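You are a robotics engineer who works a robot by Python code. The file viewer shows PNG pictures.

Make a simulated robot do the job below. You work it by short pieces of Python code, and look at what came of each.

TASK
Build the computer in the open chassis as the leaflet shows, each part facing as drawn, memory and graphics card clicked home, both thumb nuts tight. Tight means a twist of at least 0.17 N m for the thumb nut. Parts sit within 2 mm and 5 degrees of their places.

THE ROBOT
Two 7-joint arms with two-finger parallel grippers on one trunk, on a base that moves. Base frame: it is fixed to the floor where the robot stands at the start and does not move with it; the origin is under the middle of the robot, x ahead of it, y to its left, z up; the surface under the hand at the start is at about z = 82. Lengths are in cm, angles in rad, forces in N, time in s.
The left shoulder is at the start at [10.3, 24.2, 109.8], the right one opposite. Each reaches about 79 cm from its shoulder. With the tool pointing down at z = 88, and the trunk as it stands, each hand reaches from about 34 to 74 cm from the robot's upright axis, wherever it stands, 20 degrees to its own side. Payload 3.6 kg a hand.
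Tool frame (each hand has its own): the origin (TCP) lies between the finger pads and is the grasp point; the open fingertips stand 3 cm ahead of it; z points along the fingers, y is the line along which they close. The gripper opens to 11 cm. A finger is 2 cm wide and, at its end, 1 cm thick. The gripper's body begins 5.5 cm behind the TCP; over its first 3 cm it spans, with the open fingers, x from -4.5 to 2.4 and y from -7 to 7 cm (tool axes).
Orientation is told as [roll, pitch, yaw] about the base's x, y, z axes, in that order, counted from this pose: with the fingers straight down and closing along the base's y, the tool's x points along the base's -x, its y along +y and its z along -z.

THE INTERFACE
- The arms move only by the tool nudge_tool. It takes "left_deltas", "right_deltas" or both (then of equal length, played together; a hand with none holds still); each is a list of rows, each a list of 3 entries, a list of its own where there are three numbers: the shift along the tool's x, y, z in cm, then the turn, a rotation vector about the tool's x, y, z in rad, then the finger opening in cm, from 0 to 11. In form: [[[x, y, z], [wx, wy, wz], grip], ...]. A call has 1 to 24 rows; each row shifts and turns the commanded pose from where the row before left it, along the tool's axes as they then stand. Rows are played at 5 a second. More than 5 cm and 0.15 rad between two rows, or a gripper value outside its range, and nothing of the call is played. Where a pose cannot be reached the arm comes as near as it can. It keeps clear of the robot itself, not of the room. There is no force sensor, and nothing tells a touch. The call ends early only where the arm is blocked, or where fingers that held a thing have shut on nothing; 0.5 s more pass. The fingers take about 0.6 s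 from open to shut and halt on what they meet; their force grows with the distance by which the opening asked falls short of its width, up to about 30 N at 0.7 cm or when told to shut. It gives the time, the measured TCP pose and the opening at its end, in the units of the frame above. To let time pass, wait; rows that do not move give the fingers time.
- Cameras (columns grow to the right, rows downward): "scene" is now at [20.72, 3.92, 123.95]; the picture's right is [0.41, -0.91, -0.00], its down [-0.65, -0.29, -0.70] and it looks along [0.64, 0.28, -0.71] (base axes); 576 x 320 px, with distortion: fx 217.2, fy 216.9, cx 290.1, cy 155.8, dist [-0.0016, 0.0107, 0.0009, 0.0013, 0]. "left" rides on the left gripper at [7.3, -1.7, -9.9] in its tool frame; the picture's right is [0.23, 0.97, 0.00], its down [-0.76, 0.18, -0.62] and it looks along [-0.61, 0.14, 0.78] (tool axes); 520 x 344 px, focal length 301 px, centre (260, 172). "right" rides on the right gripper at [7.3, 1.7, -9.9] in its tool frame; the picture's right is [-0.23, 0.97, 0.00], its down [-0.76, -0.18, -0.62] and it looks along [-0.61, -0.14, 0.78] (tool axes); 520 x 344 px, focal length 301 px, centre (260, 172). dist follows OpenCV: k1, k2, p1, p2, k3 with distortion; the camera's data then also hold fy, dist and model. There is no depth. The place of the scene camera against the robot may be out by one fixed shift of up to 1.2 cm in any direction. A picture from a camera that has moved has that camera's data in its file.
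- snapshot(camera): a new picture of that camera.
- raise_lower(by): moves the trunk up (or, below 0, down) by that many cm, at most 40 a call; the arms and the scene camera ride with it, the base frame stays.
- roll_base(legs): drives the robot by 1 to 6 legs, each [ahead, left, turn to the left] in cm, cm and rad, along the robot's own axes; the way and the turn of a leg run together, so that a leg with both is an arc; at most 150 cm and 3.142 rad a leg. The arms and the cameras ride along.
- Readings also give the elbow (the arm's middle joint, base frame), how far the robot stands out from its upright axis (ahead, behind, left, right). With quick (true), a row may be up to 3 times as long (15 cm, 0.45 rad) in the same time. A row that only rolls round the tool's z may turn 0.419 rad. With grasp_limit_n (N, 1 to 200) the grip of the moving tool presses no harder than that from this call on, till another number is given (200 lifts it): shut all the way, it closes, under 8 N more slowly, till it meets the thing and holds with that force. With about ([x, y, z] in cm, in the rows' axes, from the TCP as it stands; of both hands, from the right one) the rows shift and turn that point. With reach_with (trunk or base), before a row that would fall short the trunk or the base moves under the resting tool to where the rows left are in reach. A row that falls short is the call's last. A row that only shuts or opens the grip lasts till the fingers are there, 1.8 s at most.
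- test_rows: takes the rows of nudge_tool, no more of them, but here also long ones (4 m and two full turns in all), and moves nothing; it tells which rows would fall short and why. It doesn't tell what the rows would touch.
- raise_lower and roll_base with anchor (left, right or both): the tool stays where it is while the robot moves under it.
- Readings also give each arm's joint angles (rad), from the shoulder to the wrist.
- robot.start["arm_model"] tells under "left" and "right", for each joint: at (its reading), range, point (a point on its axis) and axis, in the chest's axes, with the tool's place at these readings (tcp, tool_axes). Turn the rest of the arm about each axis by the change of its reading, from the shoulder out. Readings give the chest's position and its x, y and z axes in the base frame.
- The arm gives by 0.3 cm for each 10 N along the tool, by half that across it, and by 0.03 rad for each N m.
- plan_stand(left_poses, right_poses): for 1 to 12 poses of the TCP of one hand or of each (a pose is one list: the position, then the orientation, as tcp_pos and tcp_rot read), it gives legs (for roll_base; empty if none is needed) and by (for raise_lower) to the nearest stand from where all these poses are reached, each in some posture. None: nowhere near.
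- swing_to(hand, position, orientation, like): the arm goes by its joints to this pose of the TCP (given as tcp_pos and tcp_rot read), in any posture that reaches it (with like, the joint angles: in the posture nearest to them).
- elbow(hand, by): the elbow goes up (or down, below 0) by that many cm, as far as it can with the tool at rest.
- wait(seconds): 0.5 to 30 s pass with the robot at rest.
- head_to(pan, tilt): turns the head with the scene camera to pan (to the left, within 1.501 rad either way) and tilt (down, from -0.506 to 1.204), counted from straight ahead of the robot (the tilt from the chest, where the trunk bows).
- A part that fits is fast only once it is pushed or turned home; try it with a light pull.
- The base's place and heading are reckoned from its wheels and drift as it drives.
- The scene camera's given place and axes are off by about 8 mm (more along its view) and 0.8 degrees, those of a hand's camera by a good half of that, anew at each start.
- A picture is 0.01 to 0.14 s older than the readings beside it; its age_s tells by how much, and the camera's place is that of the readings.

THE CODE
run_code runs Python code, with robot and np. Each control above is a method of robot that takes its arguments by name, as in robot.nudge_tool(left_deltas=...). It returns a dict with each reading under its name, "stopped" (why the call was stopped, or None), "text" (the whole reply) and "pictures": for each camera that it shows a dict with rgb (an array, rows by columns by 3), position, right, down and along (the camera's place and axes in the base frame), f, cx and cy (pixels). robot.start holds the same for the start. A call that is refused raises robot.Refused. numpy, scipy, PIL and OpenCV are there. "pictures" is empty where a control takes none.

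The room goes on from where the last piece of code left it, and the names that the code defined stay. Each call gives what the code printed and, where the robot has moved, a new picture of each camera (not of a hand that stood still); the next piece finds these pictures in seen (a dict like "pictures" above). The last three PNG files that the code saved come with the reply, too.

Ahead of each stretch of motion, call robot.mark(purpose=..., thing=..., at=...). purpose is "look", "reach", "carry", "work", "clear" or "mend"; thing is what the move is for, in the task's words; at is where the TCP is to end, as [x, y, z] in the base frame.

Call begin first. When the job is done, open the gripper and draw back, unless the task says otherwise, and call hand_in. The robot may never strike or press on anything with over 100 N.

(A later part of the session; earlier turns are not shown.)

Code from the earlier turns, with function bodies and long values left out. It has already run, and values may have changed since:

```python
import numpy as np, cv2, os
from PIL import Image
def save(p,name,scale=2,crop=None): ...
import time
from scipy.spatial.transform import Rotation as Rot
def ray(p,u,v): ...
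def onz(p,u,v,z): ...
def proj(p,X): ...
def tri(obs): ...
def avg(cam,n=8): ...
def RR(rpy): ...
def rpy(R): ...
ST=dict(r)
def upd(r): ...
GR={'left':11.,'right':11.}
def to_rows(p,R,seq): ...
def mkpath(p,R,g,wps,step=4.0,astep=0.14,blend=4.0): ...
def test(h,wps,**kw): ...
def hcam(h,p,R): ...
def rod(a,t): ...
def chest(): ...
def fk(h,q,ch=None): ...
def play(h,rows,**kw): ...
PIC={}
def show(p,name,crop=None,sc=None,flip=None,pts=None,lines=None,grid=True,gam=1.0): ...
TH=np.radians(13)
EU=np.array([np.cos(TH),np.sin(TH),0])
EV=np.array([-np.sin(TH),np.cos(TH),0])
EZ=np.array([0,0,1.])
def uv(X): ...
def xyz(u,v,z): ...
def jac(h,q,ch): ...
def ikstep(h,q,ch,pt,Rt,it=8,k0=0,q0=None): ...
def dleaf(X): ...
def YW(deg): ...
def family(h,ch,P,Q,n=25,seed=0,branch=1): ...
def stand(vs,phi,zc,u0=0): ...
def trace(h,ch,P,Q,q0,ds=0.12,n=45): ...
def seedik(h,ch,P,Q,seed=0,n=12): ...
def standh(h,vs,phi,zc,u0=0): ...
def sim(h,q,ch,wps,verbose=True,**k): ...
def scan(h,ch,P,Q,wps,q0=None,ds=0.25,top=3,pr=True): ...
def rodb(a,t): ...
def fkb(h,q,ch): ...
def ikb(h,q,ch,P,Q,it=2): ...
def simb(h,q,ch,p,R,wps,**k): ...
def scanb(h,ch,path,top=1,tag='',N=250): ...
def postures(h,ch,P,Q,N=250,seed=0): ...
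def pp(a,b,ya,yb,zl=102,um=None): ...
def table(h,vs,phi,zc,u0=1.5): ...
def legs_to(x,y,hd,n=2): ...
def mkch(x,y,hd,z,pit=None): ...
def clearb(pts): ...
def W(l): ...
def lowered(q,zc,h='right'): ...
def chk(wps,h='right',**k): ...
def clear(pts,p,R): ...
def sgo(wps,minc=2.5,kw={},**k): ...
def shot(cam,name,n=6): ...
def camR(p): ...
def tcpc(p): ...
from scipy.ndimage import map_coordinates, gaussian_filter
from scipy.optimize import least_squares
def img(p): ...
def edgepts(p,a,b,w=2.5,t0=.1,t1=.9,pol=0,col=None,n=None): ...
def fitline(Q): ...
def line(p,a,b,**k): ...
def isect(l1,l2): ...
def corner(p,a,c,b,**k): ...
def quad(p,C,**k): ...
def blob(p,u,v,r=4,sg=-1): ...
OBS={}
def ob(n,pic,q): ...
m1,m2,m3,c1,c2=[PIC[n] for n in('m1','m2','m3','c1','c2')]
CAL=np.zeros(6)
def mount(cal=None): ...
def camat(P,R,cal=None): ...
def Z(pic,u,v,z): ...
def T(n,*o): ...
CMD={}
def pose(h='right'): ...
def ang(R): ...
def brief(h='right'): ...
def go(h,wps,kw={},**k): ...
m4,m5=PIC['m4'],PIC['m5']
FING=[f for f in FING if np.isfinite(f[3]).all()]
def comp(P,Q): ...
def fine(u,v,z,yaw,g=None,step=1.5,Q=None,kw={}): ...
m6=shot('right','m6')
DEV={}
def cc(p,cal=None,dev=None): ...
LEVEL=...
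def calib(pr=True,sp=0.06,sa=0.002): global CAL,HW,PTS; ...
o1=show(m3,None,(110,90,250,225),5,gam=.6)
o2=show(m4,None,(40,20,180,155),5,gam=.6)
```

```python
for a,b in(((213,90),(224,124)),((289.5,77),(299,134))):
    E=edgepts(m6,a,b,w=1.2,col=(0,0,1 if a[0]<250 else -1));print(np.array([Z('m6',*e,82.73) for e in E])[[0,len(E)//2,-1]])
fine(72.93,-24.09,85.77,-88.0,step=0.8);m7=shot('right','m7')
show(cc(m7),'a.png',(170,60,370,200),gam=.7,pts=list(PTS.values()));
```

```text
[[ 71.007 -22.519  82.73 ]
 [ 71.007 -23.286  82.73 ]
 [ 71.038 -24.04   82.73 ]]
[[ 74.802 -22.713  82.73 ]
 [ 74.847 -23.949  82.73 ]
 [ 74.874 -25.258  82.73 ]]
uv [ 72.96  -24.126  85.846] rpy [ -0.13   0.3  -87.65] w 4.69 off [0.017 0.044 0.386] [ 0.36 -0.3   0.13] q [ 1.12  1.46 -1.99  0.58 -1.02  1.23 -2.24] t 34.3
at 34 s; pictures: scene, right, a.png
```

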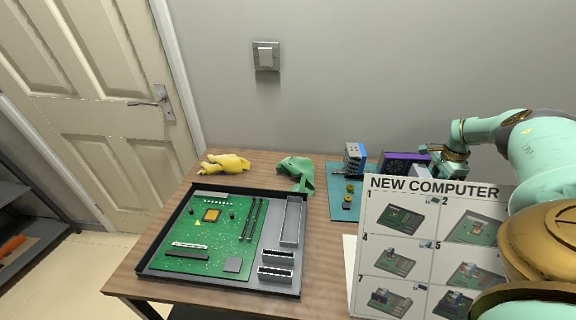

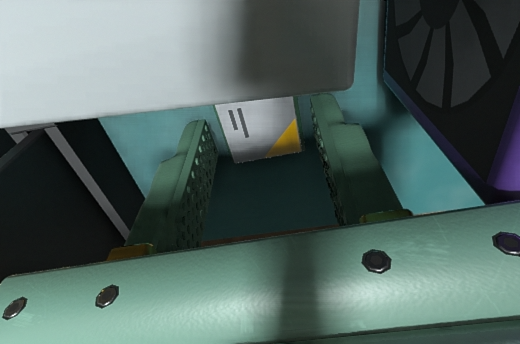

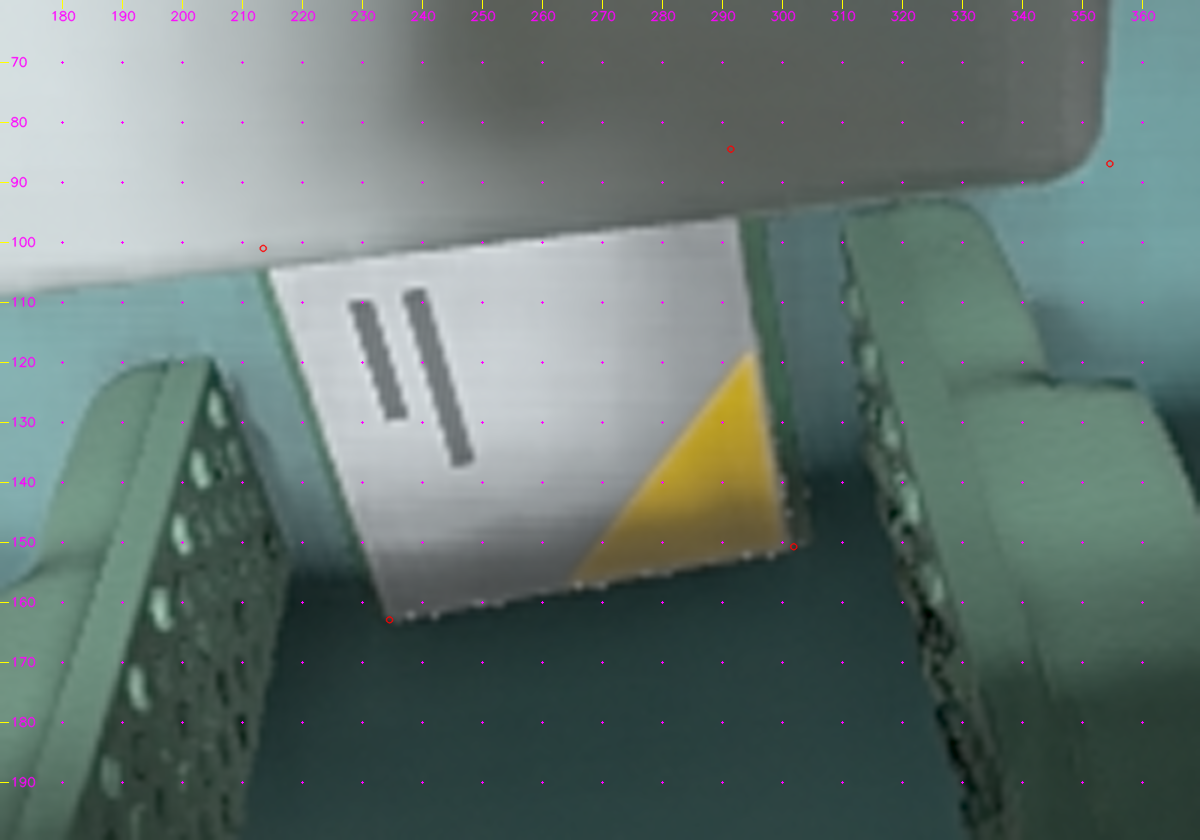

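```python
def rel(d,g=None,n=1,kw={},rv=None,tail=None):
    """shift by d (table axes) and turn by rv (degrees, table axes) from the commanded pose"""
    p,R=CMD['right'];g=GR['right'] if g is None else g;seq=[]
    for i in range(1,n+1):
        Q=R if rv is None else Rot.from_rotvec(xyz(*np.radians(rv))*i/n).as_matrix()@R
        seq.append((p+xyz(*d)*i/n,Q,g))
    if tail is not None: seq.append((seq[-1][0],seq[-1][1],tail))
    CMD['right']=seq[-1][:2];rows=to_rows(p,R,seq)
    if tail is not None: rows[-1]=[[0,0,0],[0,0,0],float(tail)]
    return play('right',rows,**kw)
def grip(g,lim=None): return play('right',[[[0,0,0],[0,0,0],float(g)]],**({} if lim is None else dict(grasp_limit_n=lim)))
rel((0,0,-0.1),tail=0,kw=dict(grasp_limit_n=14));m8=shot('right','m8')
show(cc(m8),'a.png',(170,60,370,200),gam=.7,pts=list(PTS.values()));
```

```text
uv [ 72.995 -24.241  85.88 ] rpy [  0.06  -0.01 -87.7 ] w 3.66 off [ 0.052 -0.071  0.521] [ 0.05 -0.5   0.07] q [ 1.12  1.46 -1.99  0.6  -1.03  1.21 -2.22] t 35.6
at 36 s; pictures: scene, right, a.png
```

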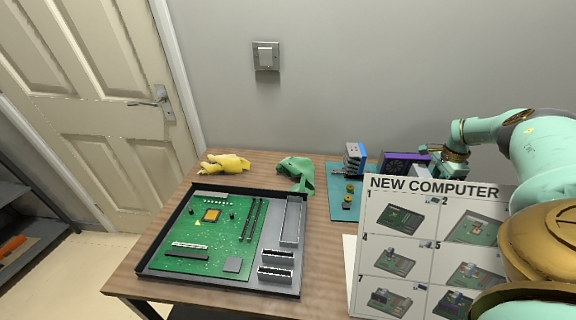

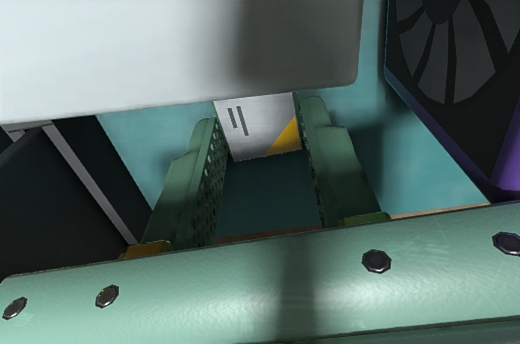

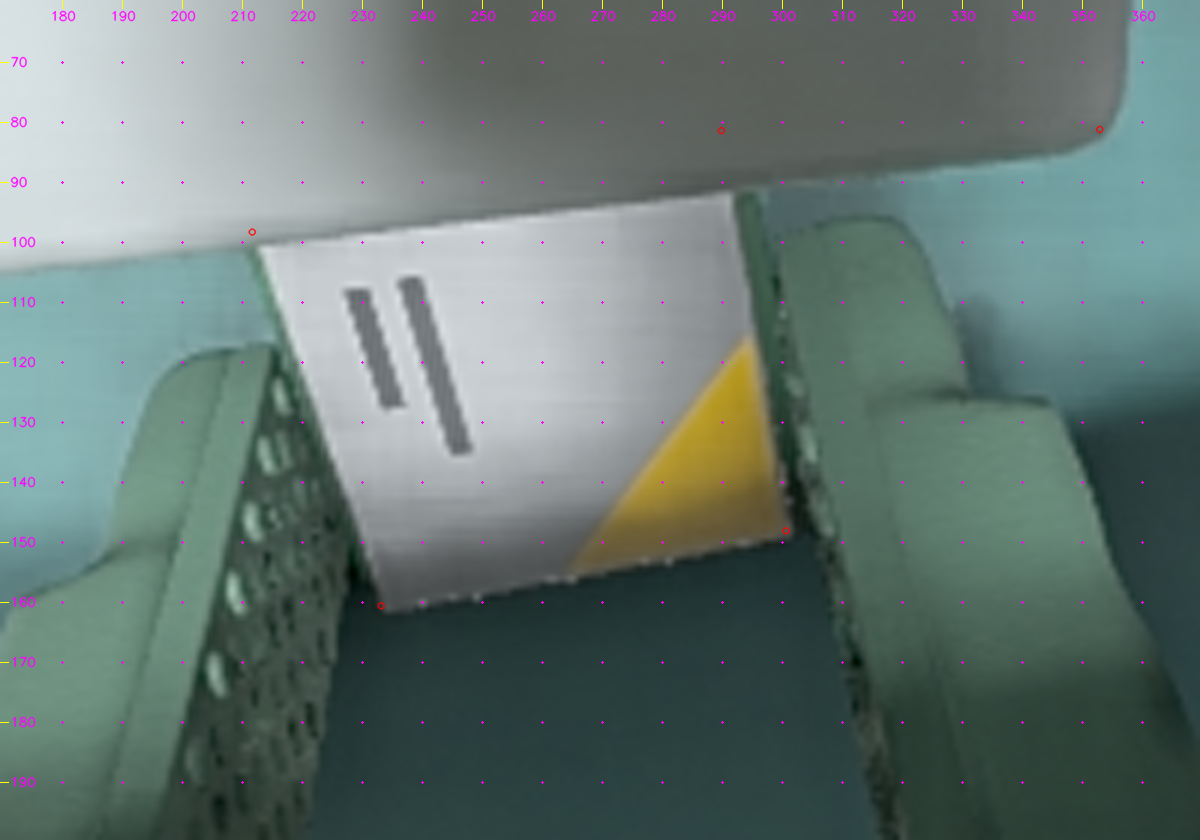

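```python
robot.mark(purpose="carry",thing="processor",at=xyz(54.5,47,87).tolist())
p,R=CMD['right']
sgo([(p+[0,0,2],None,None,1.2),(xyz(72.6,-23.5,100),None,None,3.5)]);m9=shot('right','m9')
show(cc(m9),'a.png',(170,60,370,200),gam=.7);
```

```text
rows 5 clear 4.6 lim 0.59 err 0.00 dq 0.23 q [ 1.374  1.761 -1.498  0.956 -1.897  1.695 -2.114] elb [ 44.036 -21.065 122.999]
uv [ 72.377 -23.941 100.545] rpy [ -0.36   0.12 -87.73] w 3.65 off [-0.223 -0.441  0.545] [ 0.17 -0.08  0.05] q [ 1.44  1.77 -1.52  0.94 -1.95  1.74 -2.15] t 37.3
at 37 s; pictures: scene, right, a.png
```

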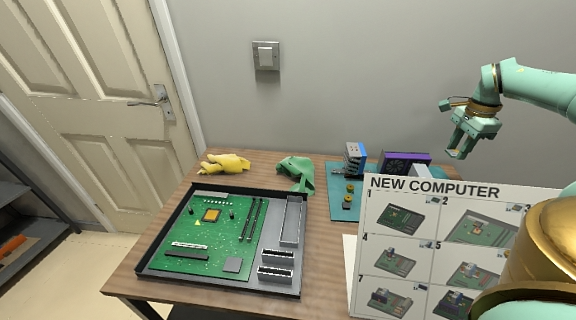

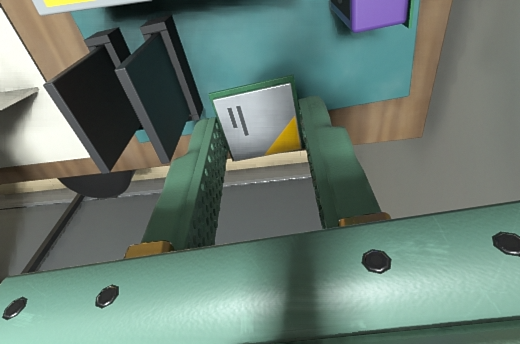

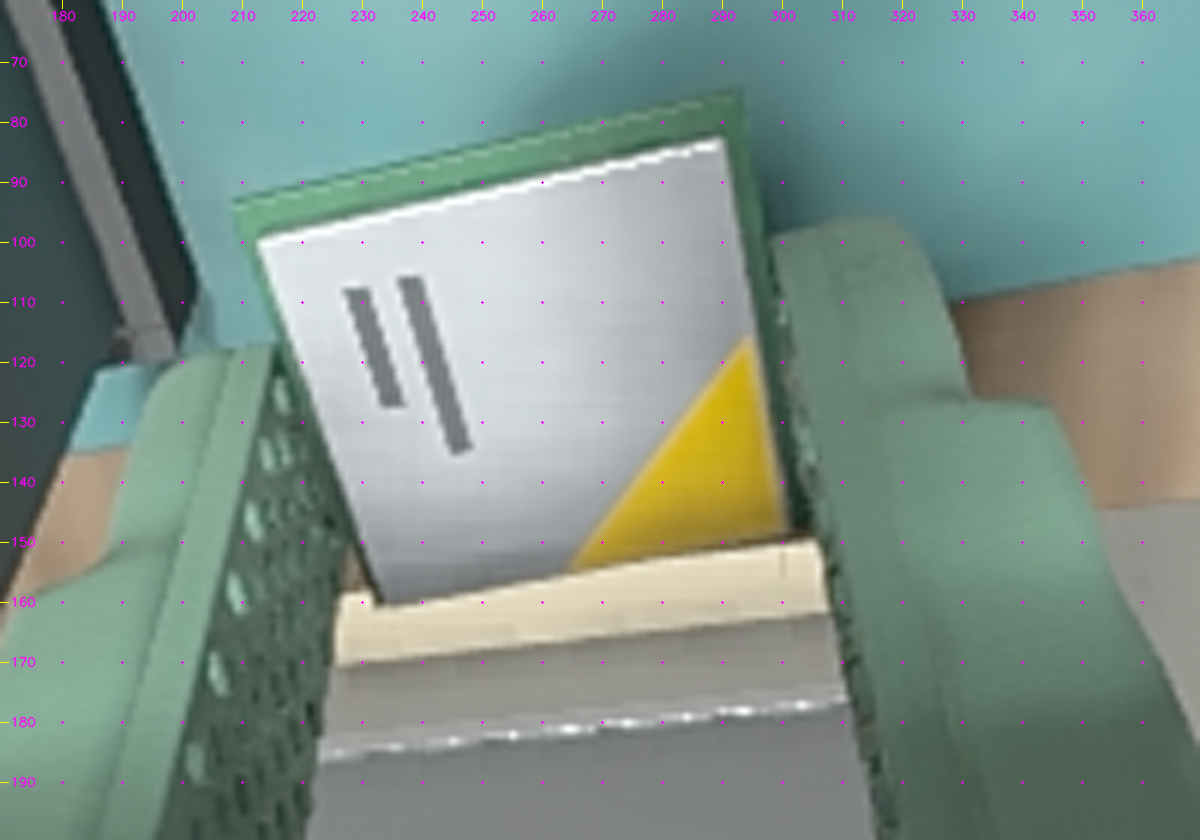

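```python
chk(W([(69,5,105,-170),(61,25,103,-225),(56,38,98,-258),(54.5,47,95,-270),(54.5,47,87,-270)]))
sgo(W([(69,5,105,-170),(61,25,103,-225)]));A=shot('right','k1')
sgo(W([(56,39,99,-259)]));B=shot('right','k2')
show(A,'a.png',(0,0,520,260),3);show(B,'b.png',(0,0,520,260),3);
```

```text
rows 26 clear 1.9 lim 0.26 err 0.00 dq 0.24 q [ 1.261  0.259 -1.195  0.847 -2.604  1.786  2.378] elb [ 46.085  19.583 109.912]
rows 18 clear 6.1 lim 0.51 err 0.00 dq 0.24 q [ 1.497  1.078 -1.304  1.68  -2.348  2.064  1.507] elb [ 53.763  -2.887 119.212]
uv [ 60.749  24.685 103.297] rpy [ -0.47  -0.18 135.19] w 3.65 off [-0.251 -0.315  0.297] [ 0.46 -0.2   0.18] q [ 1.49  1.09 -1.28  1.7  -2.35  2.07  1.51] t 41.4 
rows 5 clear 2.4 lim 0.33 err 0.00 dq 0.16 q [ 1.407  0.632 -1.234  1.398 -2.536  2.089  2.213] elb [ 52.431  10.409 115.241]
Traceback (most recent call last):
  File "code41", line 4, in <module>
    sgo(W([(56,39,99,-259)]));B=shot('right','k2')
    ~~~^^^^^^^^^^^^^^^^^^^^^^
  File "code28", line 5, in sgo
    assert r[:,0].min()>minc and r[:,2].max()<0.3 and r[:,1].min()>0.02,'unsafe'
           ^^^^^^^^^^^^^^^^^^^^^^^^^^^^^^^^^^^^^^^^^^^^^^^^^^^^^^^^^^^^
AssertionError: unsafe
at 41 s; pictures: scene, right
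```

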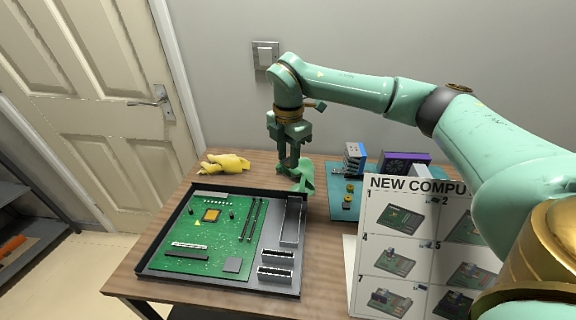

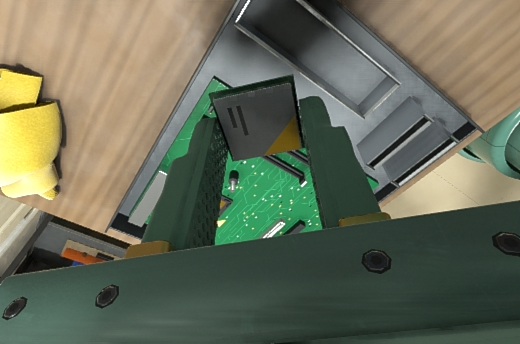

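```python
print(Z('k1',234,174,83.5),Z('c1',265,236,83.5))
chk(W([(56,40,103,-259),(54.5,46.5,96,-270),(54.5,47,87,-270)]))
sgo(W([(55.6,41,101.5,-261)]));B=shot('right','k2')
show(B,'b.png',(0,0,520,260),3);
```

```text
[54.812 40.588 83.5  ] [54.844 40.41  83.5  ]
rows 9 clear 4.0 lim 0.23 err 0.00 dq 0.17 q [ 1.252  0.254 -1.17   0.845 -2.632  1.798  2.367] elb [ 45.954  19.597 109.722]
rows 5 clear 4.0 lim 0.32 err 0.00 dq 0.16 q [ 1.471  0.569 -1.241  1.331 -2.545  2.143  2.217] elb [ 52.035  12.532 116.671]
uv [ 55.183  40.841 101.904] rpy [-0.43 -0.17 99.06] w 3.65 off [-0.417 -0.159  0.404] [ 0.23 -0.39  0.06] q [ 1.5   0.59 -1.28  1.36 -2.51  2.12  2.26] t 42.9
at 43 s; pictures: scene, right, b.png
```

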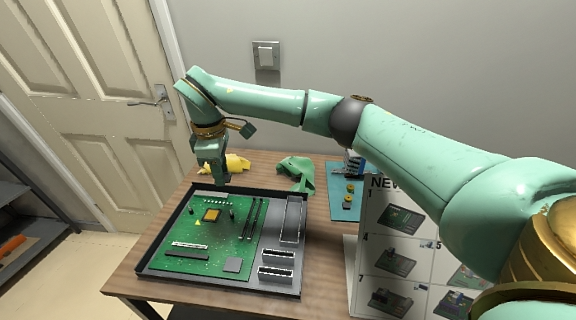

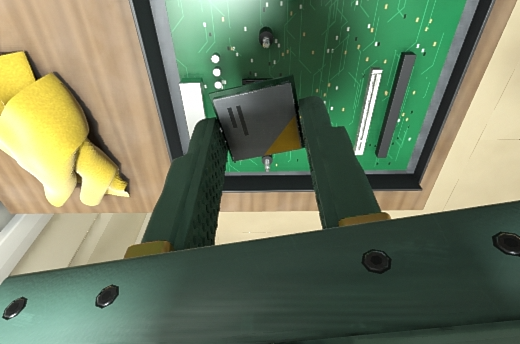

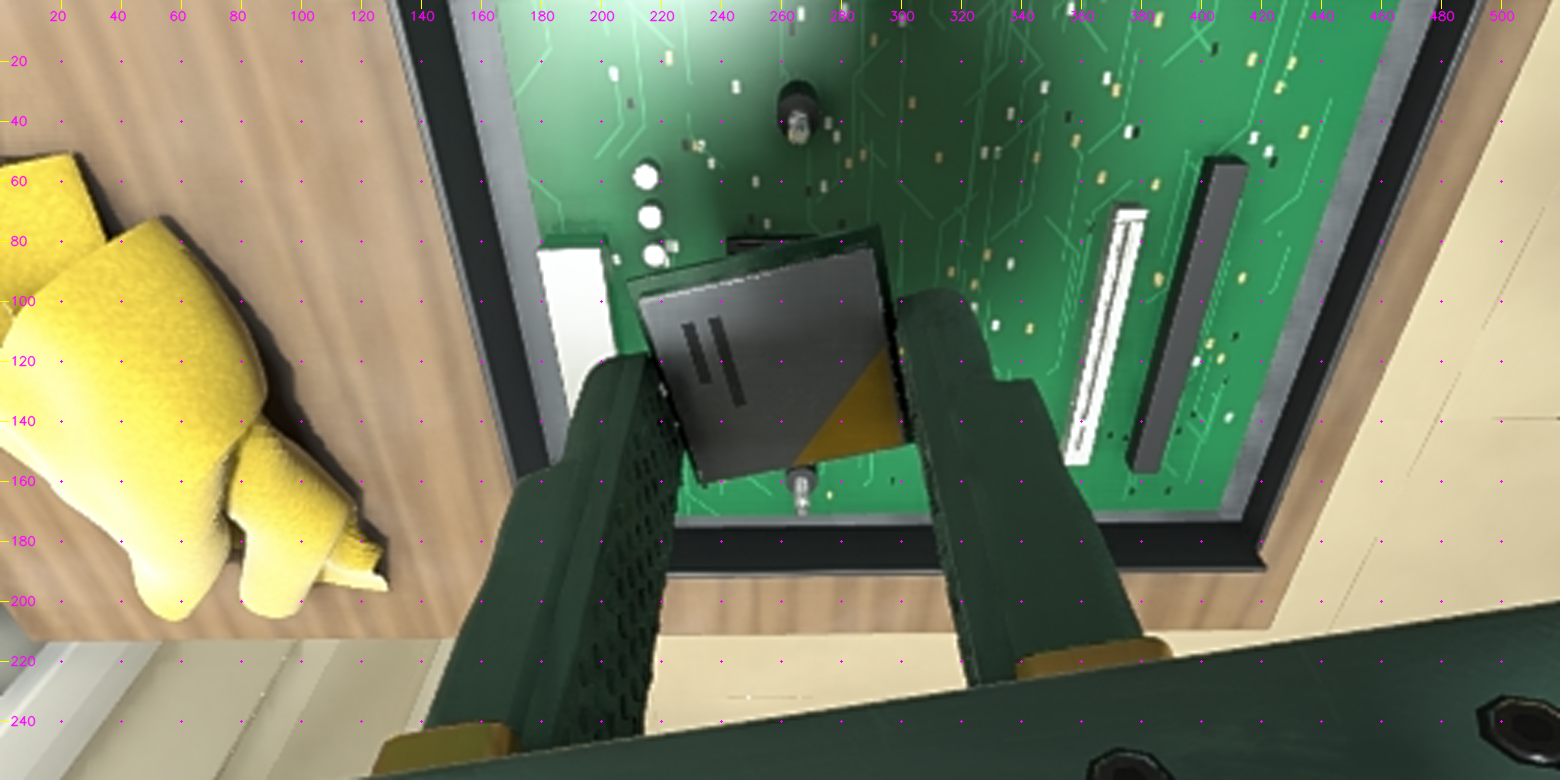

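```python
a=Z('k2',265,33,83.3);b=Z('k2',266.5,153,83.3);print(a,b,(a+b)/2)
e1,e2=Z('k2',463,5,83.3),Z('k2',406,169.5,83.3);print(e1,e2,np.degrees(np.arctan2(-(e2-e1)[0],(e2-e1)[1])))
P,Q=comp(xyz(55.2,47.3,97),YW(-273.3))
sgo([(P,Q,None)]);k3=shot('right','k3')
show(k3,'b.png',(0,0,520,260),3);
```

```text
[54.906 40.709 83.3  ] [55.493 53.404 83.3  ] [55.199 47.056 83.3  ]
[38.621 39.681 83.3  ] [39.286 56.832 83.3  ] -2.2210901920340285
rows 3 clear 4.5 lim 0.30 err 0.00 dq 0.18 q [ 1.442  0.309 -1.244  0.922 -2.56   1.99   2.37 ] elb [ 48.052  19.636 115.123]
uv [55.305 47.502 97.205] rpy [ 0.3   0.29 86.93] w 3.65 off [-0.311  0.044  0.609] [-0.04 -0.08  0.29] q [ 1.48  0.32 -1.31  0.94 -2.48  1.96  2.4 ] t 44.0
at 44 s; pictures: scene, right, b.png
```

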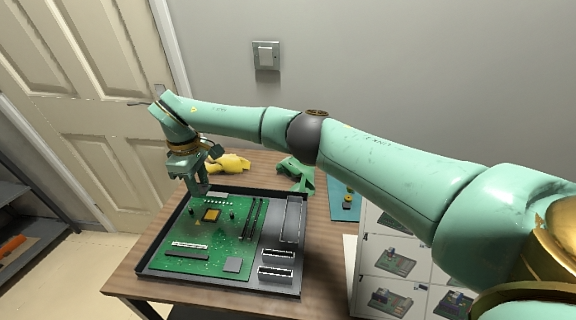

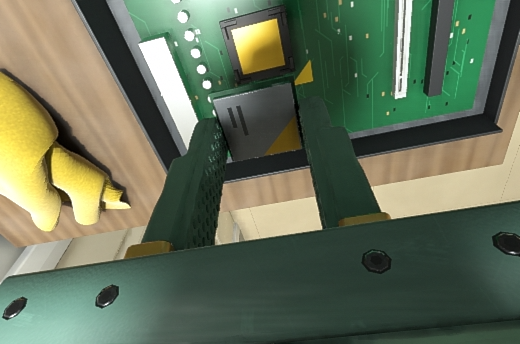

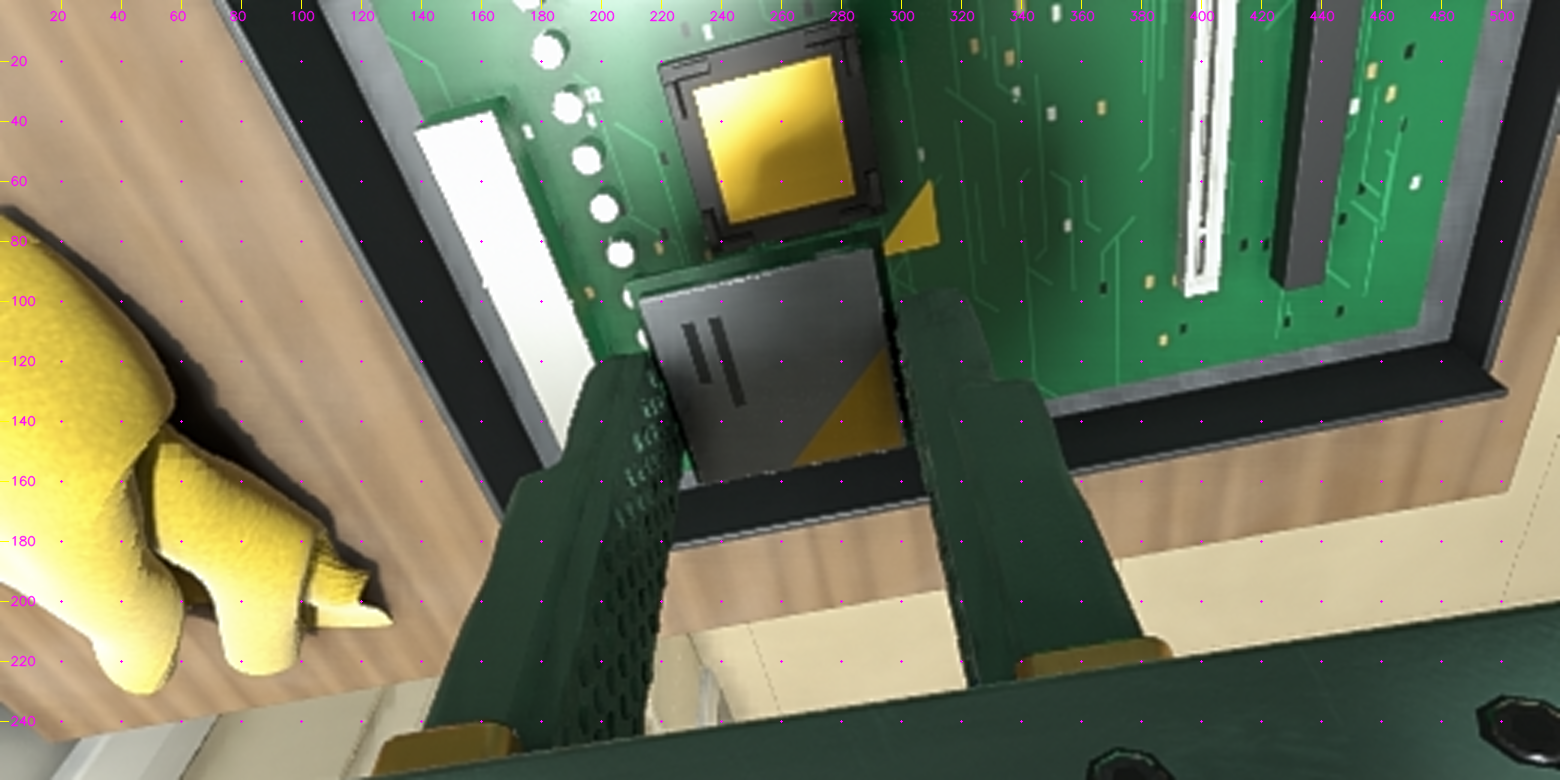

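```python
from scipy.ndimage import maximum_filter
def dots(p,sig=1.3,thr=9):
    """bright small solder parts on the green board"""
    im=img(p);g=im[...,0];d=gaussian_filter(g,sig)-gaussian_filter(g,sig*2.2)
    hxx=gaussian_filter(g,sig,order=(0,2));hyy=gaussian_filter(g,sig,order=(2,0));hxy=gaussian_filter(g,sig,order=(1,1))
    ok=(d==maximum_filter(d,5))&(d>thr)&((hxx*hyy-hxy**2)>0.13*(hxx+hyy)**2);out=[]
    r=3.2*sig;a=np.linspace(0,6.28,16,endpoint=False)
    for v,u in zip(*np.nonzero(ok)):
        if u<r+3 or v<r+3 or u>im.shape[1]-r-4 or v>270:continue
        ring=im[np.round(v+(r+.5)*np.sin(a)).astype(int),np.round(u+(r+.5)*np.cos(a)).astype(int)]
        if (ring[:,1]-ring[:,0]>15).mean()<0.99 or np.ptp(ring[:,0])>0.55*(g[v,u]-np.median(ring[:,0])):continue
        out.append(blob(p,float(u),float(v),r,1))
    return np.array(out).reshape(-1,2)
def ortho(p,z,u0,u1,v0,v1,s=25,gam=1):
    U,V=np.meshgrid(np.arange(u1,u0,-1/s),np.arange(v1,v0,-1/s),indexing='ij')
    X=U[...,None]*EU+V[...,None]*EV+z*EZ;q=proj(p,X.reshape(-1,3)).reshape(*U.shape,2).astype(np.float32)
    o=cv2.remap(img(p).astype(np.float32),q[...,0],q[...,1],cv2.INTER_CUBIC);o=(255*(np.clip(o,0,255)/255)**gam).astype(np.uint8)
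    for u in range(int(np.ceil(u0)),int(u1)+1):
        y=int((u1-u)*s);cv2.line(o,(0,y),(8,y),(255,255,0));cv2.putText(o,str(u),(10,y+4),0,0.4,(255,0,255),1,cv2.LINE_AA)
    for v in range(int(np.ceil(v0)),int(v1)+1):
        x=int((v1-v)*s);cv2.line(o,(x,0),(x,8),(255,255,0));cv2.putText(o,str(v),(x-8,20),0,0.4,(255,0,255),1,cv2.LINE_AA)
    return o
DT={k:dots(PIC[k],s) for k,s in(('k3',1.5),('k2',1.3),('k1',0.9),('c1',0.9),('c2',0.9))}
print({k:len(v) for k,v in DT.items()})
def match(a,b,z,tol=0.25):
    A=np.array([Z(a,*q,z) for q in DT[a]]);B=np.array([Z(b,*q,z) for q in DT[b]]);D=np.linalg.norm(A[:,None]-B[None],axis=2)
    return [(i,D[i].argmin(),D[i].min()) for i in range(len(A)) if D[i].min()<tol]
for z in np.arange(82.6,84.3,0.2): print(round(z,1),[(len(m),round(np.mean([x[2] for x in m] or [0]),2)) for m in (match('k2',k,z) for k in('k3','k1','c1','c2'))])
show(k3,'a.png',(205,0,325,100),gam=0.55);
```

```text
{'k3': 16, 'k2': 37, 'k1': 28, 'c1': 47, 'c2': 37}
82.6 [(8, np.float64(0.19)), (1, np.float64(0.23)), (0, np.float64(0.0)), (0, np.float64(0.0))]
82.8 [(8, np.float64(0.16)), (20, np.float64(0.18)), (0, np.float64(0.0)), (0, np.float64(0.0))]
83.0 [(8, np.float64(0.12)), (20, np.float64(0.09)), (0, np.float64(0.0)), (0, np.float64(0.0))]
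83.2 [(8, np.float64(0.08)), (20, np.float64(0.1)), (0, np.float64(0.0)), (0, np.float64(0.0))]
83.4 [(8, np.float64(0.05)), (19, np.float64(0.2)), (9, np.float64(0.23)), (1, np.float64(0.25))]
83.6 [(8, np.float64(0.05)), (0, np.float64(0.0)), (19, np.float64(0.17)), (15, np.float64(0.17))]
83.8 [(8, np.float64(0.06)), (0, np.float64(0.0)), (19, np.float64(0.16)), (15, np.float64(0.14))]
84.0 [(8, np.float64(0.1)), (0, np.float64(0.0)), (11, np.float64(0.23)), (15, np.float64(0.21))]
84.2 [(8, np.float64(0.13)), (0, np.float64(0.0)), (0, np.float64(0.0)), (0, np.float64(0.0))]
at 44 s; pictures: a.png
```

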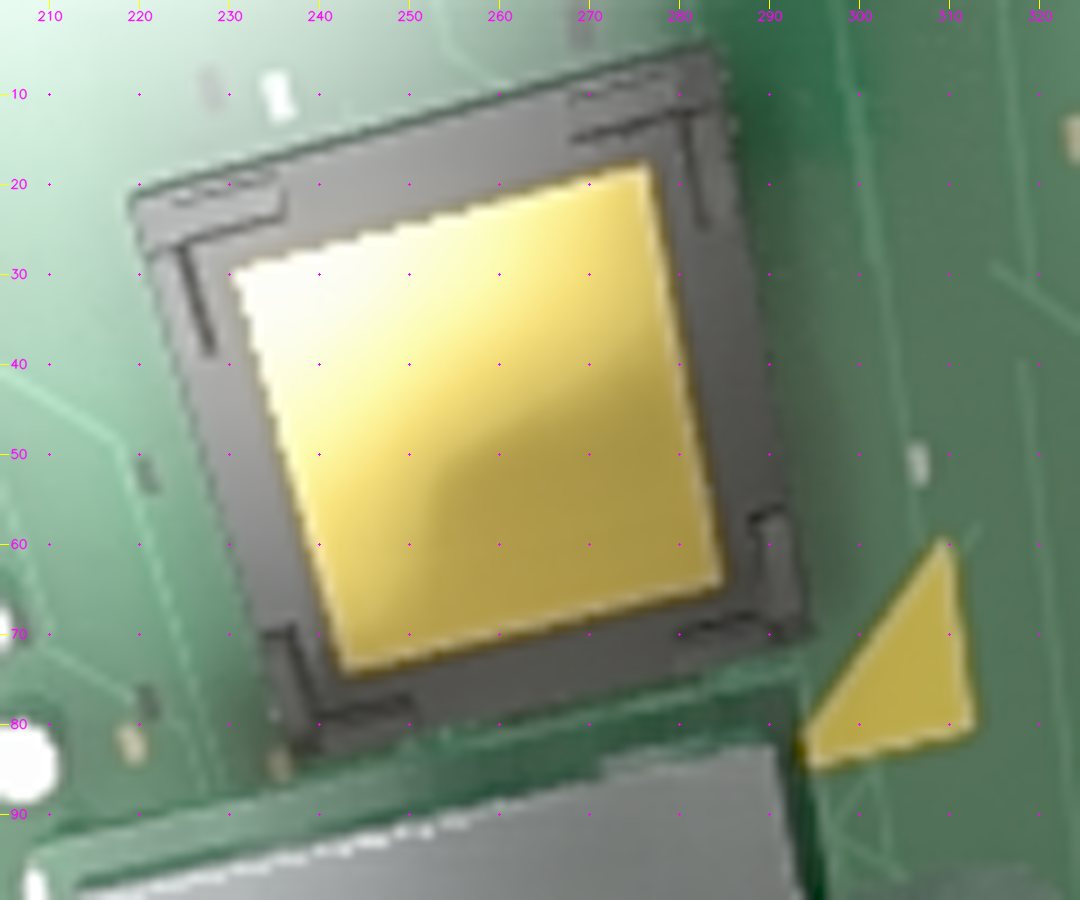

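```python
MAP={}
def add_dots(k,z=None,tol=0.35,new=True):
    z=ZB if z is None else z
    A=np.array([onz(cc(k),*q,z) for q in DT[k]]);ns=list(MAP);n=0
    if ns:
        M=np.array([MAP[n] for n in ns]);d=(M[None,:,:2]-A[:,None,:2]).reshape(-1,2);c=d[np.linalg.norm(d,axis=1)<1.0]
        if len(c):
            cnt=(np.linalg.norm(c[:,None]-c[None],axis=2)<0.15);s=c[cnt[cnt.sum(1).argmax()]].mean(0)
            if cnt.sum(1).max()>=3: A[:,:2]+=s
    for a,q in zip(A,DT[k]):
        if ns:
            D=np.linalg.norm(M[:,:2]-a[:2],axis=1)
            if D.min()<tol: ob(ns[D.argmin()],k,q);n+=1;continue
        if new: nm=f'd{len(MAP)}';MAP[nm]=a;ob(nm,k,q)
    print(k,'matched',n,'of',len(A))
ZB=83.4
for k in('k2','k3','k1','c1','c2'): add_dots(k,tol=0.25)
def calib(pr=True,sp=0.08,sa=0.0025):
    global CAL,PTS,HW,ZB
    for n in OBS:
        for k in list(OBS[n]):
            if not np.isfinite(OBS[n][k]).all(): print('drop',n,k);del OBS[n][k]
    names=[n for n in OBS if len(OBS[n])>1];X0=[MAP[n] if n in MAP else tri([(cc(k),*v) for k,v in OBS[n].items()])[0] for n in names]
    ks=sorted({k for n in names for k in OBS[n]});o=11+6*len(ks)
    for k in ks: cc(k)
    I=np.array([(i,ks.index(k)) for i,n in enumerate(names) for k in OBS[n]]);U=np.array([q for n in names for q in OBS[n].values()])
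    P0_=np.array([PIC[k]['P'] for k in ks]);Q0=np.array([PIC[k]['Q'] for k in ks]);isd=np.array([n in MAP for n in names])
    LV=np.array([(names.index(n),names.index(g[0])) for g in LEVEL for n in g[1:] if n in names and g[0] in names]);F=np.array([[w,sx,sy,*q] for w,sx,sy,q in FING]);BC=xyz(50,43,0)
    def res(x):
        t,M=mount(x[:6]);d=x[11:o].reshape(-1,6);X=x[o:].reshape(-1,3);Q=Rot.from_rotvec(d[:,3:]).as_matrix()@Q0;P=P0_+d[:,:3]+(Q-Q0)[:,:,2]*15+Q@t;C=Q@M
        c=np.einsum('ni,nij->nj',X[I[:,0]]-P[I[:,1]],C[I[:,1]]);r1=c[:,:2]/c[:,2:]*301.4+[259.5,171.5]-U
        c=(np.c_[F[:,1]*x[6],F[:,2]*(F[:,0]/2+x[7]),3+0*F[:,0]]-t)@M;r2=c[:,:2]/c[:,2:]*301.4+[259.5,171.5]-F[:,3:]
        r=np.r_[r1.ravel(),r2.ravel()*.7];r=r/(1+(r/0.4)**2)**.25;res.r1=r1
        return np.r_[r/0.2,(X[LV[:,0],2]-X[LV[:,1],2])/0.03,(X[isd,2]-x[8]-(X[isd]-BC)[:,:2]@x[9:11])/0.01,x[9:11]/0.002,x[:3]/0.4,x[3:6]/0.008,x[7]/0.02,(d/np.r_[[sp]*3,[sa]*3]).ravel()]
    s=least_squares(res,np.r_[CAL,1,0,ZB,0,0,np.ravel([DEV.get(k,np.zeros(6)) for k in ks]),np.ravel(X0)],x_scale='jac',max_nfev=25);CAL=s.x[:6];HW=s.x[6:8];ZB=s.x[8]
    PTS=dict(zip(names,s.x[o:].reshape(-1,3)));res(s.x)
    sd=np.sqrt(np.diag(np.linalg.inv(s.jac.T@s.jac)))
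    print('cal',CAL[:3],np.degrees(CAL[3:]),HW,'sd',sd[:3],np.degrees(sd[3:6]),'med px',np.median(np.abs(res.r1)),'ZB',round(ZB,3),round(sd[8],3),np.degrees(s.x[9:11]))
    for i,k in enumerate(ks):
        DEV[k]=s.x[11+6*i:17+6*i]
        if pr:print(k,uv(DEV[k][:3]),np.degrees(uv(DEV[k][3:])))
    for n in MAP:
        if n in PTS: MAP[n]=PTS[n]
        elif OBS[n]:
            (k,q),=OBS[n].items();MAP[n]=onz(cc(k),*q,ZB)
    if pr:
        for i,n in enumerate(PTS):
            if n not in MAP: print(n,uv(PTS[n]),round(sd[o+3*i+2],2))
t=time.time();calib();print(time.time()-t)
G=quad(k3,[(230.3,29.7),(276.5,17.5),(285,64.7),(242.8,74.5)],col=(1,.5,0),w=1.5)
for i,q in enumerate(G): ob(f'sock{i}','k3',q)
for dz in(0.1,0.3,0.5):
    X=np.array([Z('k3',*q,ZB+dz) for q in G]);print(X.mean(0),np.linalg.norm(X-np.roll(X,1,0),axis=1),np.degrees(np.arctan2(*(X-np.roll(X,1,0))[:,1::-1].T))%90-90)
C0=camat(np.zeros(3),np.eye(3))
Gc=quad(m9,[(212.3,99.7),(290,82.5),(301,148.5),(233.5,161)],col=(1,0,0),w=1.5);print(Gc)
for z in(2.7,2.8,2.9):
    X=np.array([onz(C0,*q,z) for q in Gc]);print(X)
```

```text
k2 matched 0 of 37
k3 matched 8 of 16
k1 matched 21 of 28
c1 matched 25 of 47
c2 matched 25 of 37
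cal [-0.37  -0.131  0.568] [ 0.088  0.028 -0.016] [0.96  0.047] sd [0.031 0.028 0.036] [0.094 0.107 0.073] med px 0.04814399292068572 ZB 83.589 0.121 [0.018 0.004]
c1 [-0.04 -0.    0.03] [0.042 0.094 0.021]
c2 [-0.018  0.026 -0.075] [0.014 0.069 0.022]
k1 [0.027 0.049 0.037] [ 0.108  0.044 -0.04 ]
k2 [ 0.023 -0.052  0.007] [-0.049 -0.051 -0.023]
k3 [ 0.    -0.039 -0.02 ] [-0.056 -0.015  0.014]
m1 [0.008 0.016 0.021] [ 0.018 -0.028  0.009]
m2 [-0.031 -0.002 -0.058] [ 0.051  0.069 -0.039]
m3 [ 0.039 -0.003  0.068] [ 0.061 -0.016 -0.017]
m4 [-0.    -0.011  0.011] [-0.033 -0.012  0.011]
m5 [-0.042 -0.037 -0.029] [-0.043 -0.082  0.039]
m6 [0.034 0.053 0.007] [ 0.026  0.073 -0.018]
psu0 [ 60.64  -14.255  90.661] 0.1
psu1 [ 75.647 -15.309  90.658] 0.1
psu2 [ 75.359 -19.309  90.667] 0.1
psu3 [ 60.374 -18.291  90.666] 0.1
lab0 [ 61.342 -14.685  90.775] 0.09
lab1 [ 66.336 -15.037  90.787] 0.09
lab2 [ 66.102 -18.276  90.757] 0.09
lab3 [ 61.124 -17.95   90.802] 0.1
mat [56.983 12.109 82.594] 0.17
foot [52.927  9.204 82.406] 0.21
nutA [63.957  6.531 85.163] 0.23
nutB [68.778  5.17  85.165] 0.24
holeL [77.489  9.673 84.431] 0.37
cpu0 [ 71.191 -22.381  83.075] 0.16
cpu1 [ 74.595 -22.263  83.076] 0.16
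cpu2 [ 74.688 -25.672  83.077] 0.16
cpu3 [ 71.297 -25.791  83.078] 0.16
matFR [ 85.394 -31.744  82.595] 0.17
tabFR [ 87.485 -37.256  81.966] 0.24
0.5257353782653809
[55.237 46.858 83.689] [3.285 3.279 3.272 3.274] [-2.68  -2.983 -2.756 -2.769]
[55.222 46.803 83.889] [3.256 3.25  3.244 3.246] [-2.68  -2.983 -2.756 -2.769]
[55.206 46.749 84.089] [3.227 3.221 3.215 3.217] [-2.68  -2.983 -2.756 -2.769]
[[212.033  99.512]
 [290.061  82.254]
 [300.931 148.152]
 [232.345 156.771]]
[[ 1.913 -1.707  2.7  ]
 [ 1.913  1.678  2.7  ]
 [-1.44   1.646  2.7  ]
 [-1.187 -1.708  2.7  ]]
[[ 1.871 -1.734  2.8  ]
 [ 1.872  1.679  2.8  ]
 [-1.509  1.647  2.8  ]
 [-1.254 -1.735  2.8  ]]
[[ 1.829 -1.762  2.9  ]
 [ 1.83   1.68   2.9  ]
 [-1.579  1.647  2.9  ]
 [-1.322 -1.762  2.9  ]]
at 44 s; pictures: none, as the robot has not moved
```

```python
def loc(k,sig=None,sp=0.1,sa=0.003,pr=True):
    """refine a picture's pose against the board's map"""
    p=PIC[k];c=cc(k);sig=sig or np.clip(34/(c['position'][2]-ZB),0.9,2.4)
    DT[k]=dots(p,sig,6)
    for n in MAP: OBS[n].pop(k,None)
    if len(DT[k]): add_dots(k,tol=0.18)
    ns=[n for n in MAP if k in OBS[n] and len(OBS[n])>1]
    if ns:
        X=np.array([MAP[n] for n in ns]);U=np.array([OBS[n][k] for n in ns])
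        def res(d):
            r=(proj(cc(k,dev=d),X)-U).ravel();return np.r_[r/(1+(r/0.6)**2)**.25/0.3,d[:3]/sp,d[3:]/sa]
        s=least_squares(res,np.zeros(6),x_scale='jac');DEV[k]=s.x
        if pr: print('  dev',uv(s.x[:3]),np.degrees(uv(s.x[3:])),'rms px',round(np.sqrt(np.mean(s.fun[:-6]**2))*.3,2))
    c=cc(k);print('  true',uv(c['Pt']),ang(c['Qt']));return c
def servo(c,P,Q,g=None,step=1.5,kw={},via=None):
    """move so that the true pose (now c) becomes P,Q"""
    p,C=CMD['right'];d=c['Pt']-p;Qc=C@c['Qt'].T@Q
    wps=[(P-d,Qc,g)] if via is None else [(via-d,Qc,g),(P-d,Qc,g)]
    return go('right',wps,kw,step=step,blend=0.3)
Qs=YW(87.2);CPUH=np.array([0.19,-0.02,3.25]);Ps=xyz(55.22,46.80,83.9)-Qs@CPUH;print(uv(Ps))
servo(cc('k3'),Ps+[0,0,2.5],Qs,step=2.5);shot('right','k4');c=loc('k4')
def sq(cn,a,b,yaw):
    Rz=rod([0,0,1],TH+np.radians(yaw));return np.array([cn+Rz@[x*a/2,y*b/2,0] for x,y in((1,1),(1,-1),(-1,-1),(-1,1),(1,1))])
show(c,'a.png',(170,20,370,180),gam=.6,lines=[sq(xyz(55.22,46.80,83.9),3.25,3.25,-2.8)]);
```

```text
[55.209 46.991 87.15 ]
uv [55.235 46.568 89.497] rpy [-0.04 -0.2  87.03] w 3.65 off [-0.282 -0.433  0.436] [ 0.1  -0.14  0.13] q [ 1.34  0.3  -1.29  0.89 -2.5   1.8   2.45] t 45.9 
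k4 matched 17 of 21
  dev [0.103 0.098 0.136] [ 0.076 -0.086  0.004] rms px 0.18
  true [55.361 46.686 89.633] [-0.126 -0.279 87.036]
at 46 s; pictures: scene, right, a.png
```

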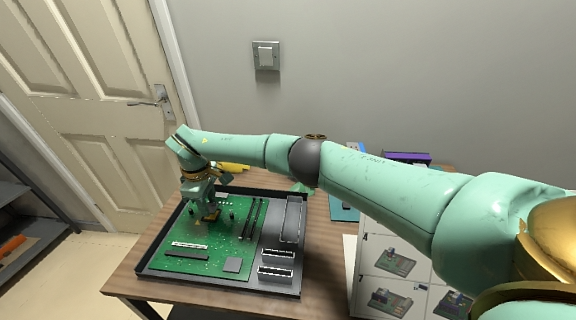

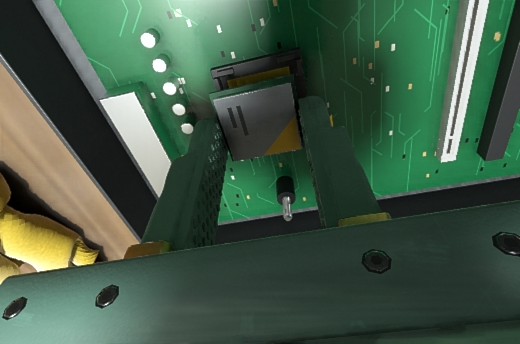

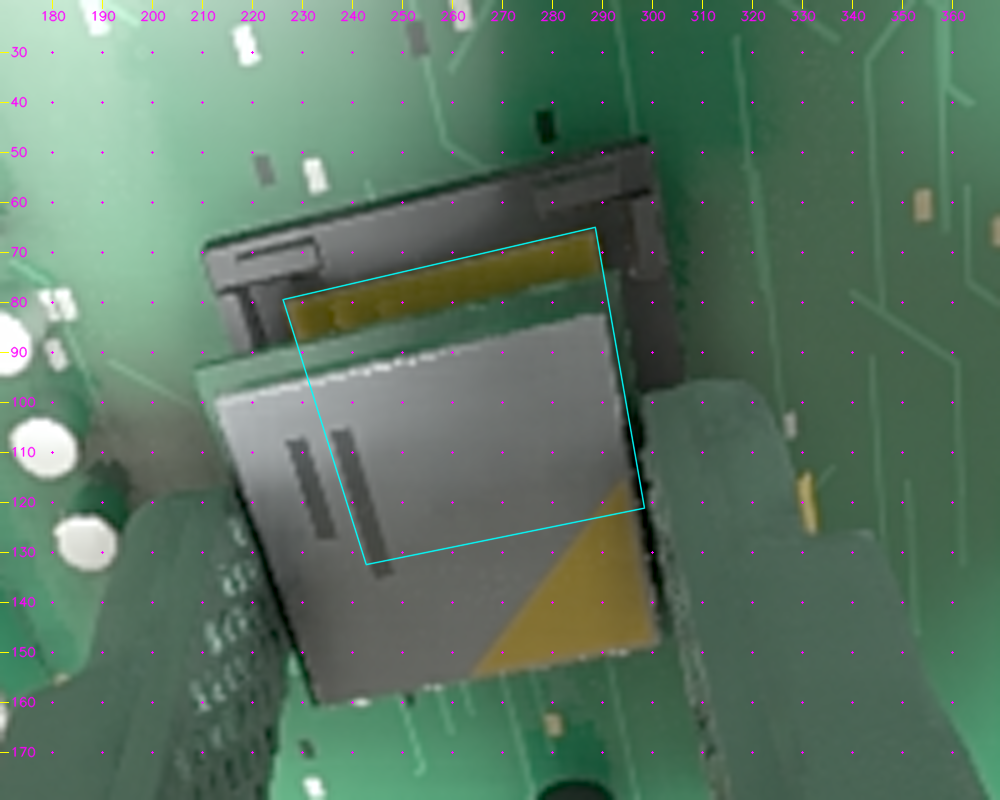

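```python
print(ST['right_joint angles'])
for i in range(2):
    upd(robot.wait(seconds=0.7));brief();print(ST['right_joint angles'],ST['chest position'])
shot('right','k5');c=loc('k5')
for n in('m3','m4','m5','m6','m7','m8','m9','k1','k2','k3','k4'):print(n,PIC[n]['st']['right_joint angles'],PIC[n]['st']['chest position'])
```

```text
[1.337, 0.305, -1.286, 0.892, -2.501, 1.796, 2.449]
uv [55.233 46.568 89.506] rpy [-0.04 -0.2  87.04] w 3.65 off [-0.284 -0.432  0.445] [ 0.1  -0.14  0.15] q [ 1.34  0.3  -1.29  0.89 -2.5   1.8   2.45] t 46.6 
[1.337, 0.304, -1.286, 0.892, -2.501, 1.796, 2.449] [-0.2, 17.43, 121.93]
uv [55.233 46.567 89.496] rpy [-0.04 -0.19 87.04] w 3.65 off [-0.283 -0.433  0.435] [ 0.1  -0.14  0.14] q [ 1.34  0.3  -1.29  0.89 -2.5   1.8   2.45] t 47.3 
[1.337, 0.304, -1.286, 0.892, -2.501, 1.796, 2.449] [-0.2, 17.43, 121.93]
k5 matched 21 of 22
  dev [0.146 0.131 0.104] [0.02  0.036 0.038] rms px 0.27
  true [55.37  46.703 89.6  ] [-0.001 -0.212 87.075]
m3 [1.407, 1.806, -1.429, 1.251, -2.011, 1.77, -1.876] [-0.1, 17.48, 122.14]
m4 [1.382, 1.721, -1.635, 0.894, -1.761, 1.562, -2.094] [-0.09, 17.49, 122.14]
m5 [1.335, 1.649, -1.833, 0.843, -1.492, 1.344, -2.058] [-0.15, 17.28, 122.05]
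m6 [1.208, 1.515, -1.97, 0.665, -1.157, 1.236, -2.166] [-0.14, 17.28, 122.05]
m7 [1.117, 1.456, -1.991, 0.579, -1.021, 1.225, -2.239] [-0.19, 17.32, 122.05]
m8 [1.124, 1.463, -1.991, 0.595, -1.033, 1.213, -2.224] [-0.18, 17.3, 122.05]
m9 [1.44, 1.768, -1.518, 0.944, -1.951, 1.744, -2.147] [-0.15, 17.38, 121.99]
k1 [1.487, 1.089, -1.283, 1.702, -2.353, 2.07, 1.508] [-0.14, 17.36, 122.01]
k2 [1.496, 0.586, -1.276, 1.365, -2.506, 2.122, 2.255] [-0.22, 17.45, 121.93]
k3 [1.477, 0.319, -1.311, 0.942, -2.485, 1.965, 2.403] [-0.22, 17.44, 121.93]
k4 [1.337, 0.305, -1.286, 0.892, -2.501, 1.796, 2.449] [-0.2, 17.43, 121.93]
at 47 s; pictures: scene
```

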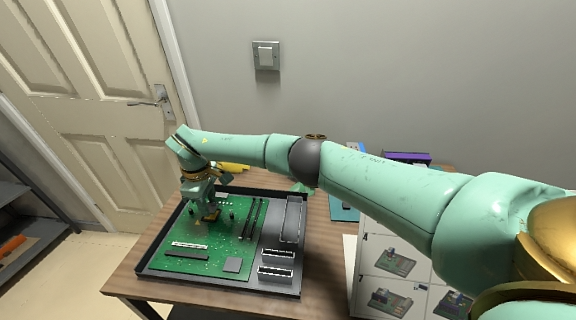

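```python
k4=PIC['k4']
ob('sock0','k4',corner(k4,(229,86),(227,80.3),(288,65.7),col=(-.6,-.4,1),w=1.5))
ob('sock1','k4',corner(k4,(227,80.3),(288.5,65.7),(290,74),col=(-.6,-.4,1),w=1.5))
print(OBS['sock0'],OBS['sock1'])
if not np.isfinite(OBS['sock0']['k4']).all():
    ob('sock0','k4',corner(k4,(229,86),(227,80.3),(288,65.7),col=(.6,.4,-1),w=1.5));ob('sock1','k4',corner(k4,(227,80.3),(288.5,65.7),(290,74),col=(.6,.4,-1),w=1.5));print(OBS['sock0'],OBS['sock1'])
LEVEL.append(['sock0','sock1'])
for n in list(MAP): OBS[n].pop('k5',None)
calib(False);print({k:(uv(DEV[k][:3]),np.degrees(uv(DEV[k][3:]))) for k in('k2','k3','k4')},uv(PTS['sock0']),uv(PTS['sock1']))
zs=PTS['sock0'][2];X=np.array([Z('k3',*q,zs) for q in G]);SC=xyz(*X.mean(0));print(X.mean(0),np.linalg.norm(X-np.roll(X,1,0),axis=1),np.degrees(np.arctan2(*(X-np.roll(X,1,0))[:,1::-1].T))%90-90)
C0=camat(np.zeros(3),np.eye(3));print(np.array([onz(C0,*q,2.75) for q in Gc[:3]]))
c=cc('k4');print(uv(c['Pt']),ang(c['Qt']))
```

```text
{'k3': array([230.513,  29.561]), 'k4': array([nan, nan])} {'k3': array([276.202,  17.864]), 'k4': array([nan, nan])}
{'k3': array([230.513,  29.561]), 'k4': array([226.329,  80.141])} {'k3': array([276.202,  17.864]), 'k4': array([288.395,  65.474])}
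cal [-0.384 -0.135  0.567] [ 0.081  0.083 -0.029] [0.959 0.045] sd [0.03  0.027 0.036] [0.092 0.1   0.072] med px 0.05324269295613249 ZB 83.541 0.095 [ 0.003 -0.015]
{'k2': (array([-0.003, -0.068, -0.022]), array([-0.056, -0.038, -0.019])), 'k3': (array([-0.012, -0.049, -0.066]), array([-0.085,  0.027,  0.016])), 'k4': (array([0.07 , 0.069, 0.093]), array([ 0.071, -0.08 , -0.004]))} [56.697 45.039 84.027] [53.493 45.191 84.022]
[55.174 46.721 84.027] [3.227 3.223 3.216 3.218] [-2.653 -2.977 -2.742 -2.769]
[[ 1.89  -1.721  2.75 ]
 [ 1.891  1.677  2.75 ]
 [-1.473  1.646  2.75 ]]
[55.326 46.655 89.59 ] [-0.121 -0.273 87.029]
at 47 s; pictures: none, as the robot has not moved
```

```python
CPUH=np.array([0.2,-0.02,3.25]);Qs=YW(87.22);Ps=SC-Qs@CPUH;print(uv(Ps))
servo(c,Ps+[0,0,0.55],Qs,step=0.7);shot('right','k6');c=loc('k6')
print('cpu err',uv(c['Pt']+c['Qt']@CPUH-SC))
show(c,'a.png',(190,50,330,170),gam=.55,lines=[sq(SC,3.75,3.75,-2.78)]);show(c,'b.png',(190,50,330,170),gam=.55,grid=False);
```

```text
[55.163 46.922 87.277]
uv [55.165 47.104 87.924] rpy [-0.1  -0.17 87.03] w 3.65 off [-0.189 -0.164  0.627] [ 0.33 -0.33 -0.06] q [ 1.31  0.27 -1.28  0.83 -2.5   1.75  2.44] t 48.3 
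k6 matched 19 of 21
  dev [-0.057 -0.078 -0.04 ] [0.045 0.066 0.048] rms px 0.11
  true [55.09  47.038 87.884] [-0.033 -0.207 87.078]
cpu err [-0.072  0.127  0.606]
at 48 s; pictures: scene, right, a.png, b.png
```

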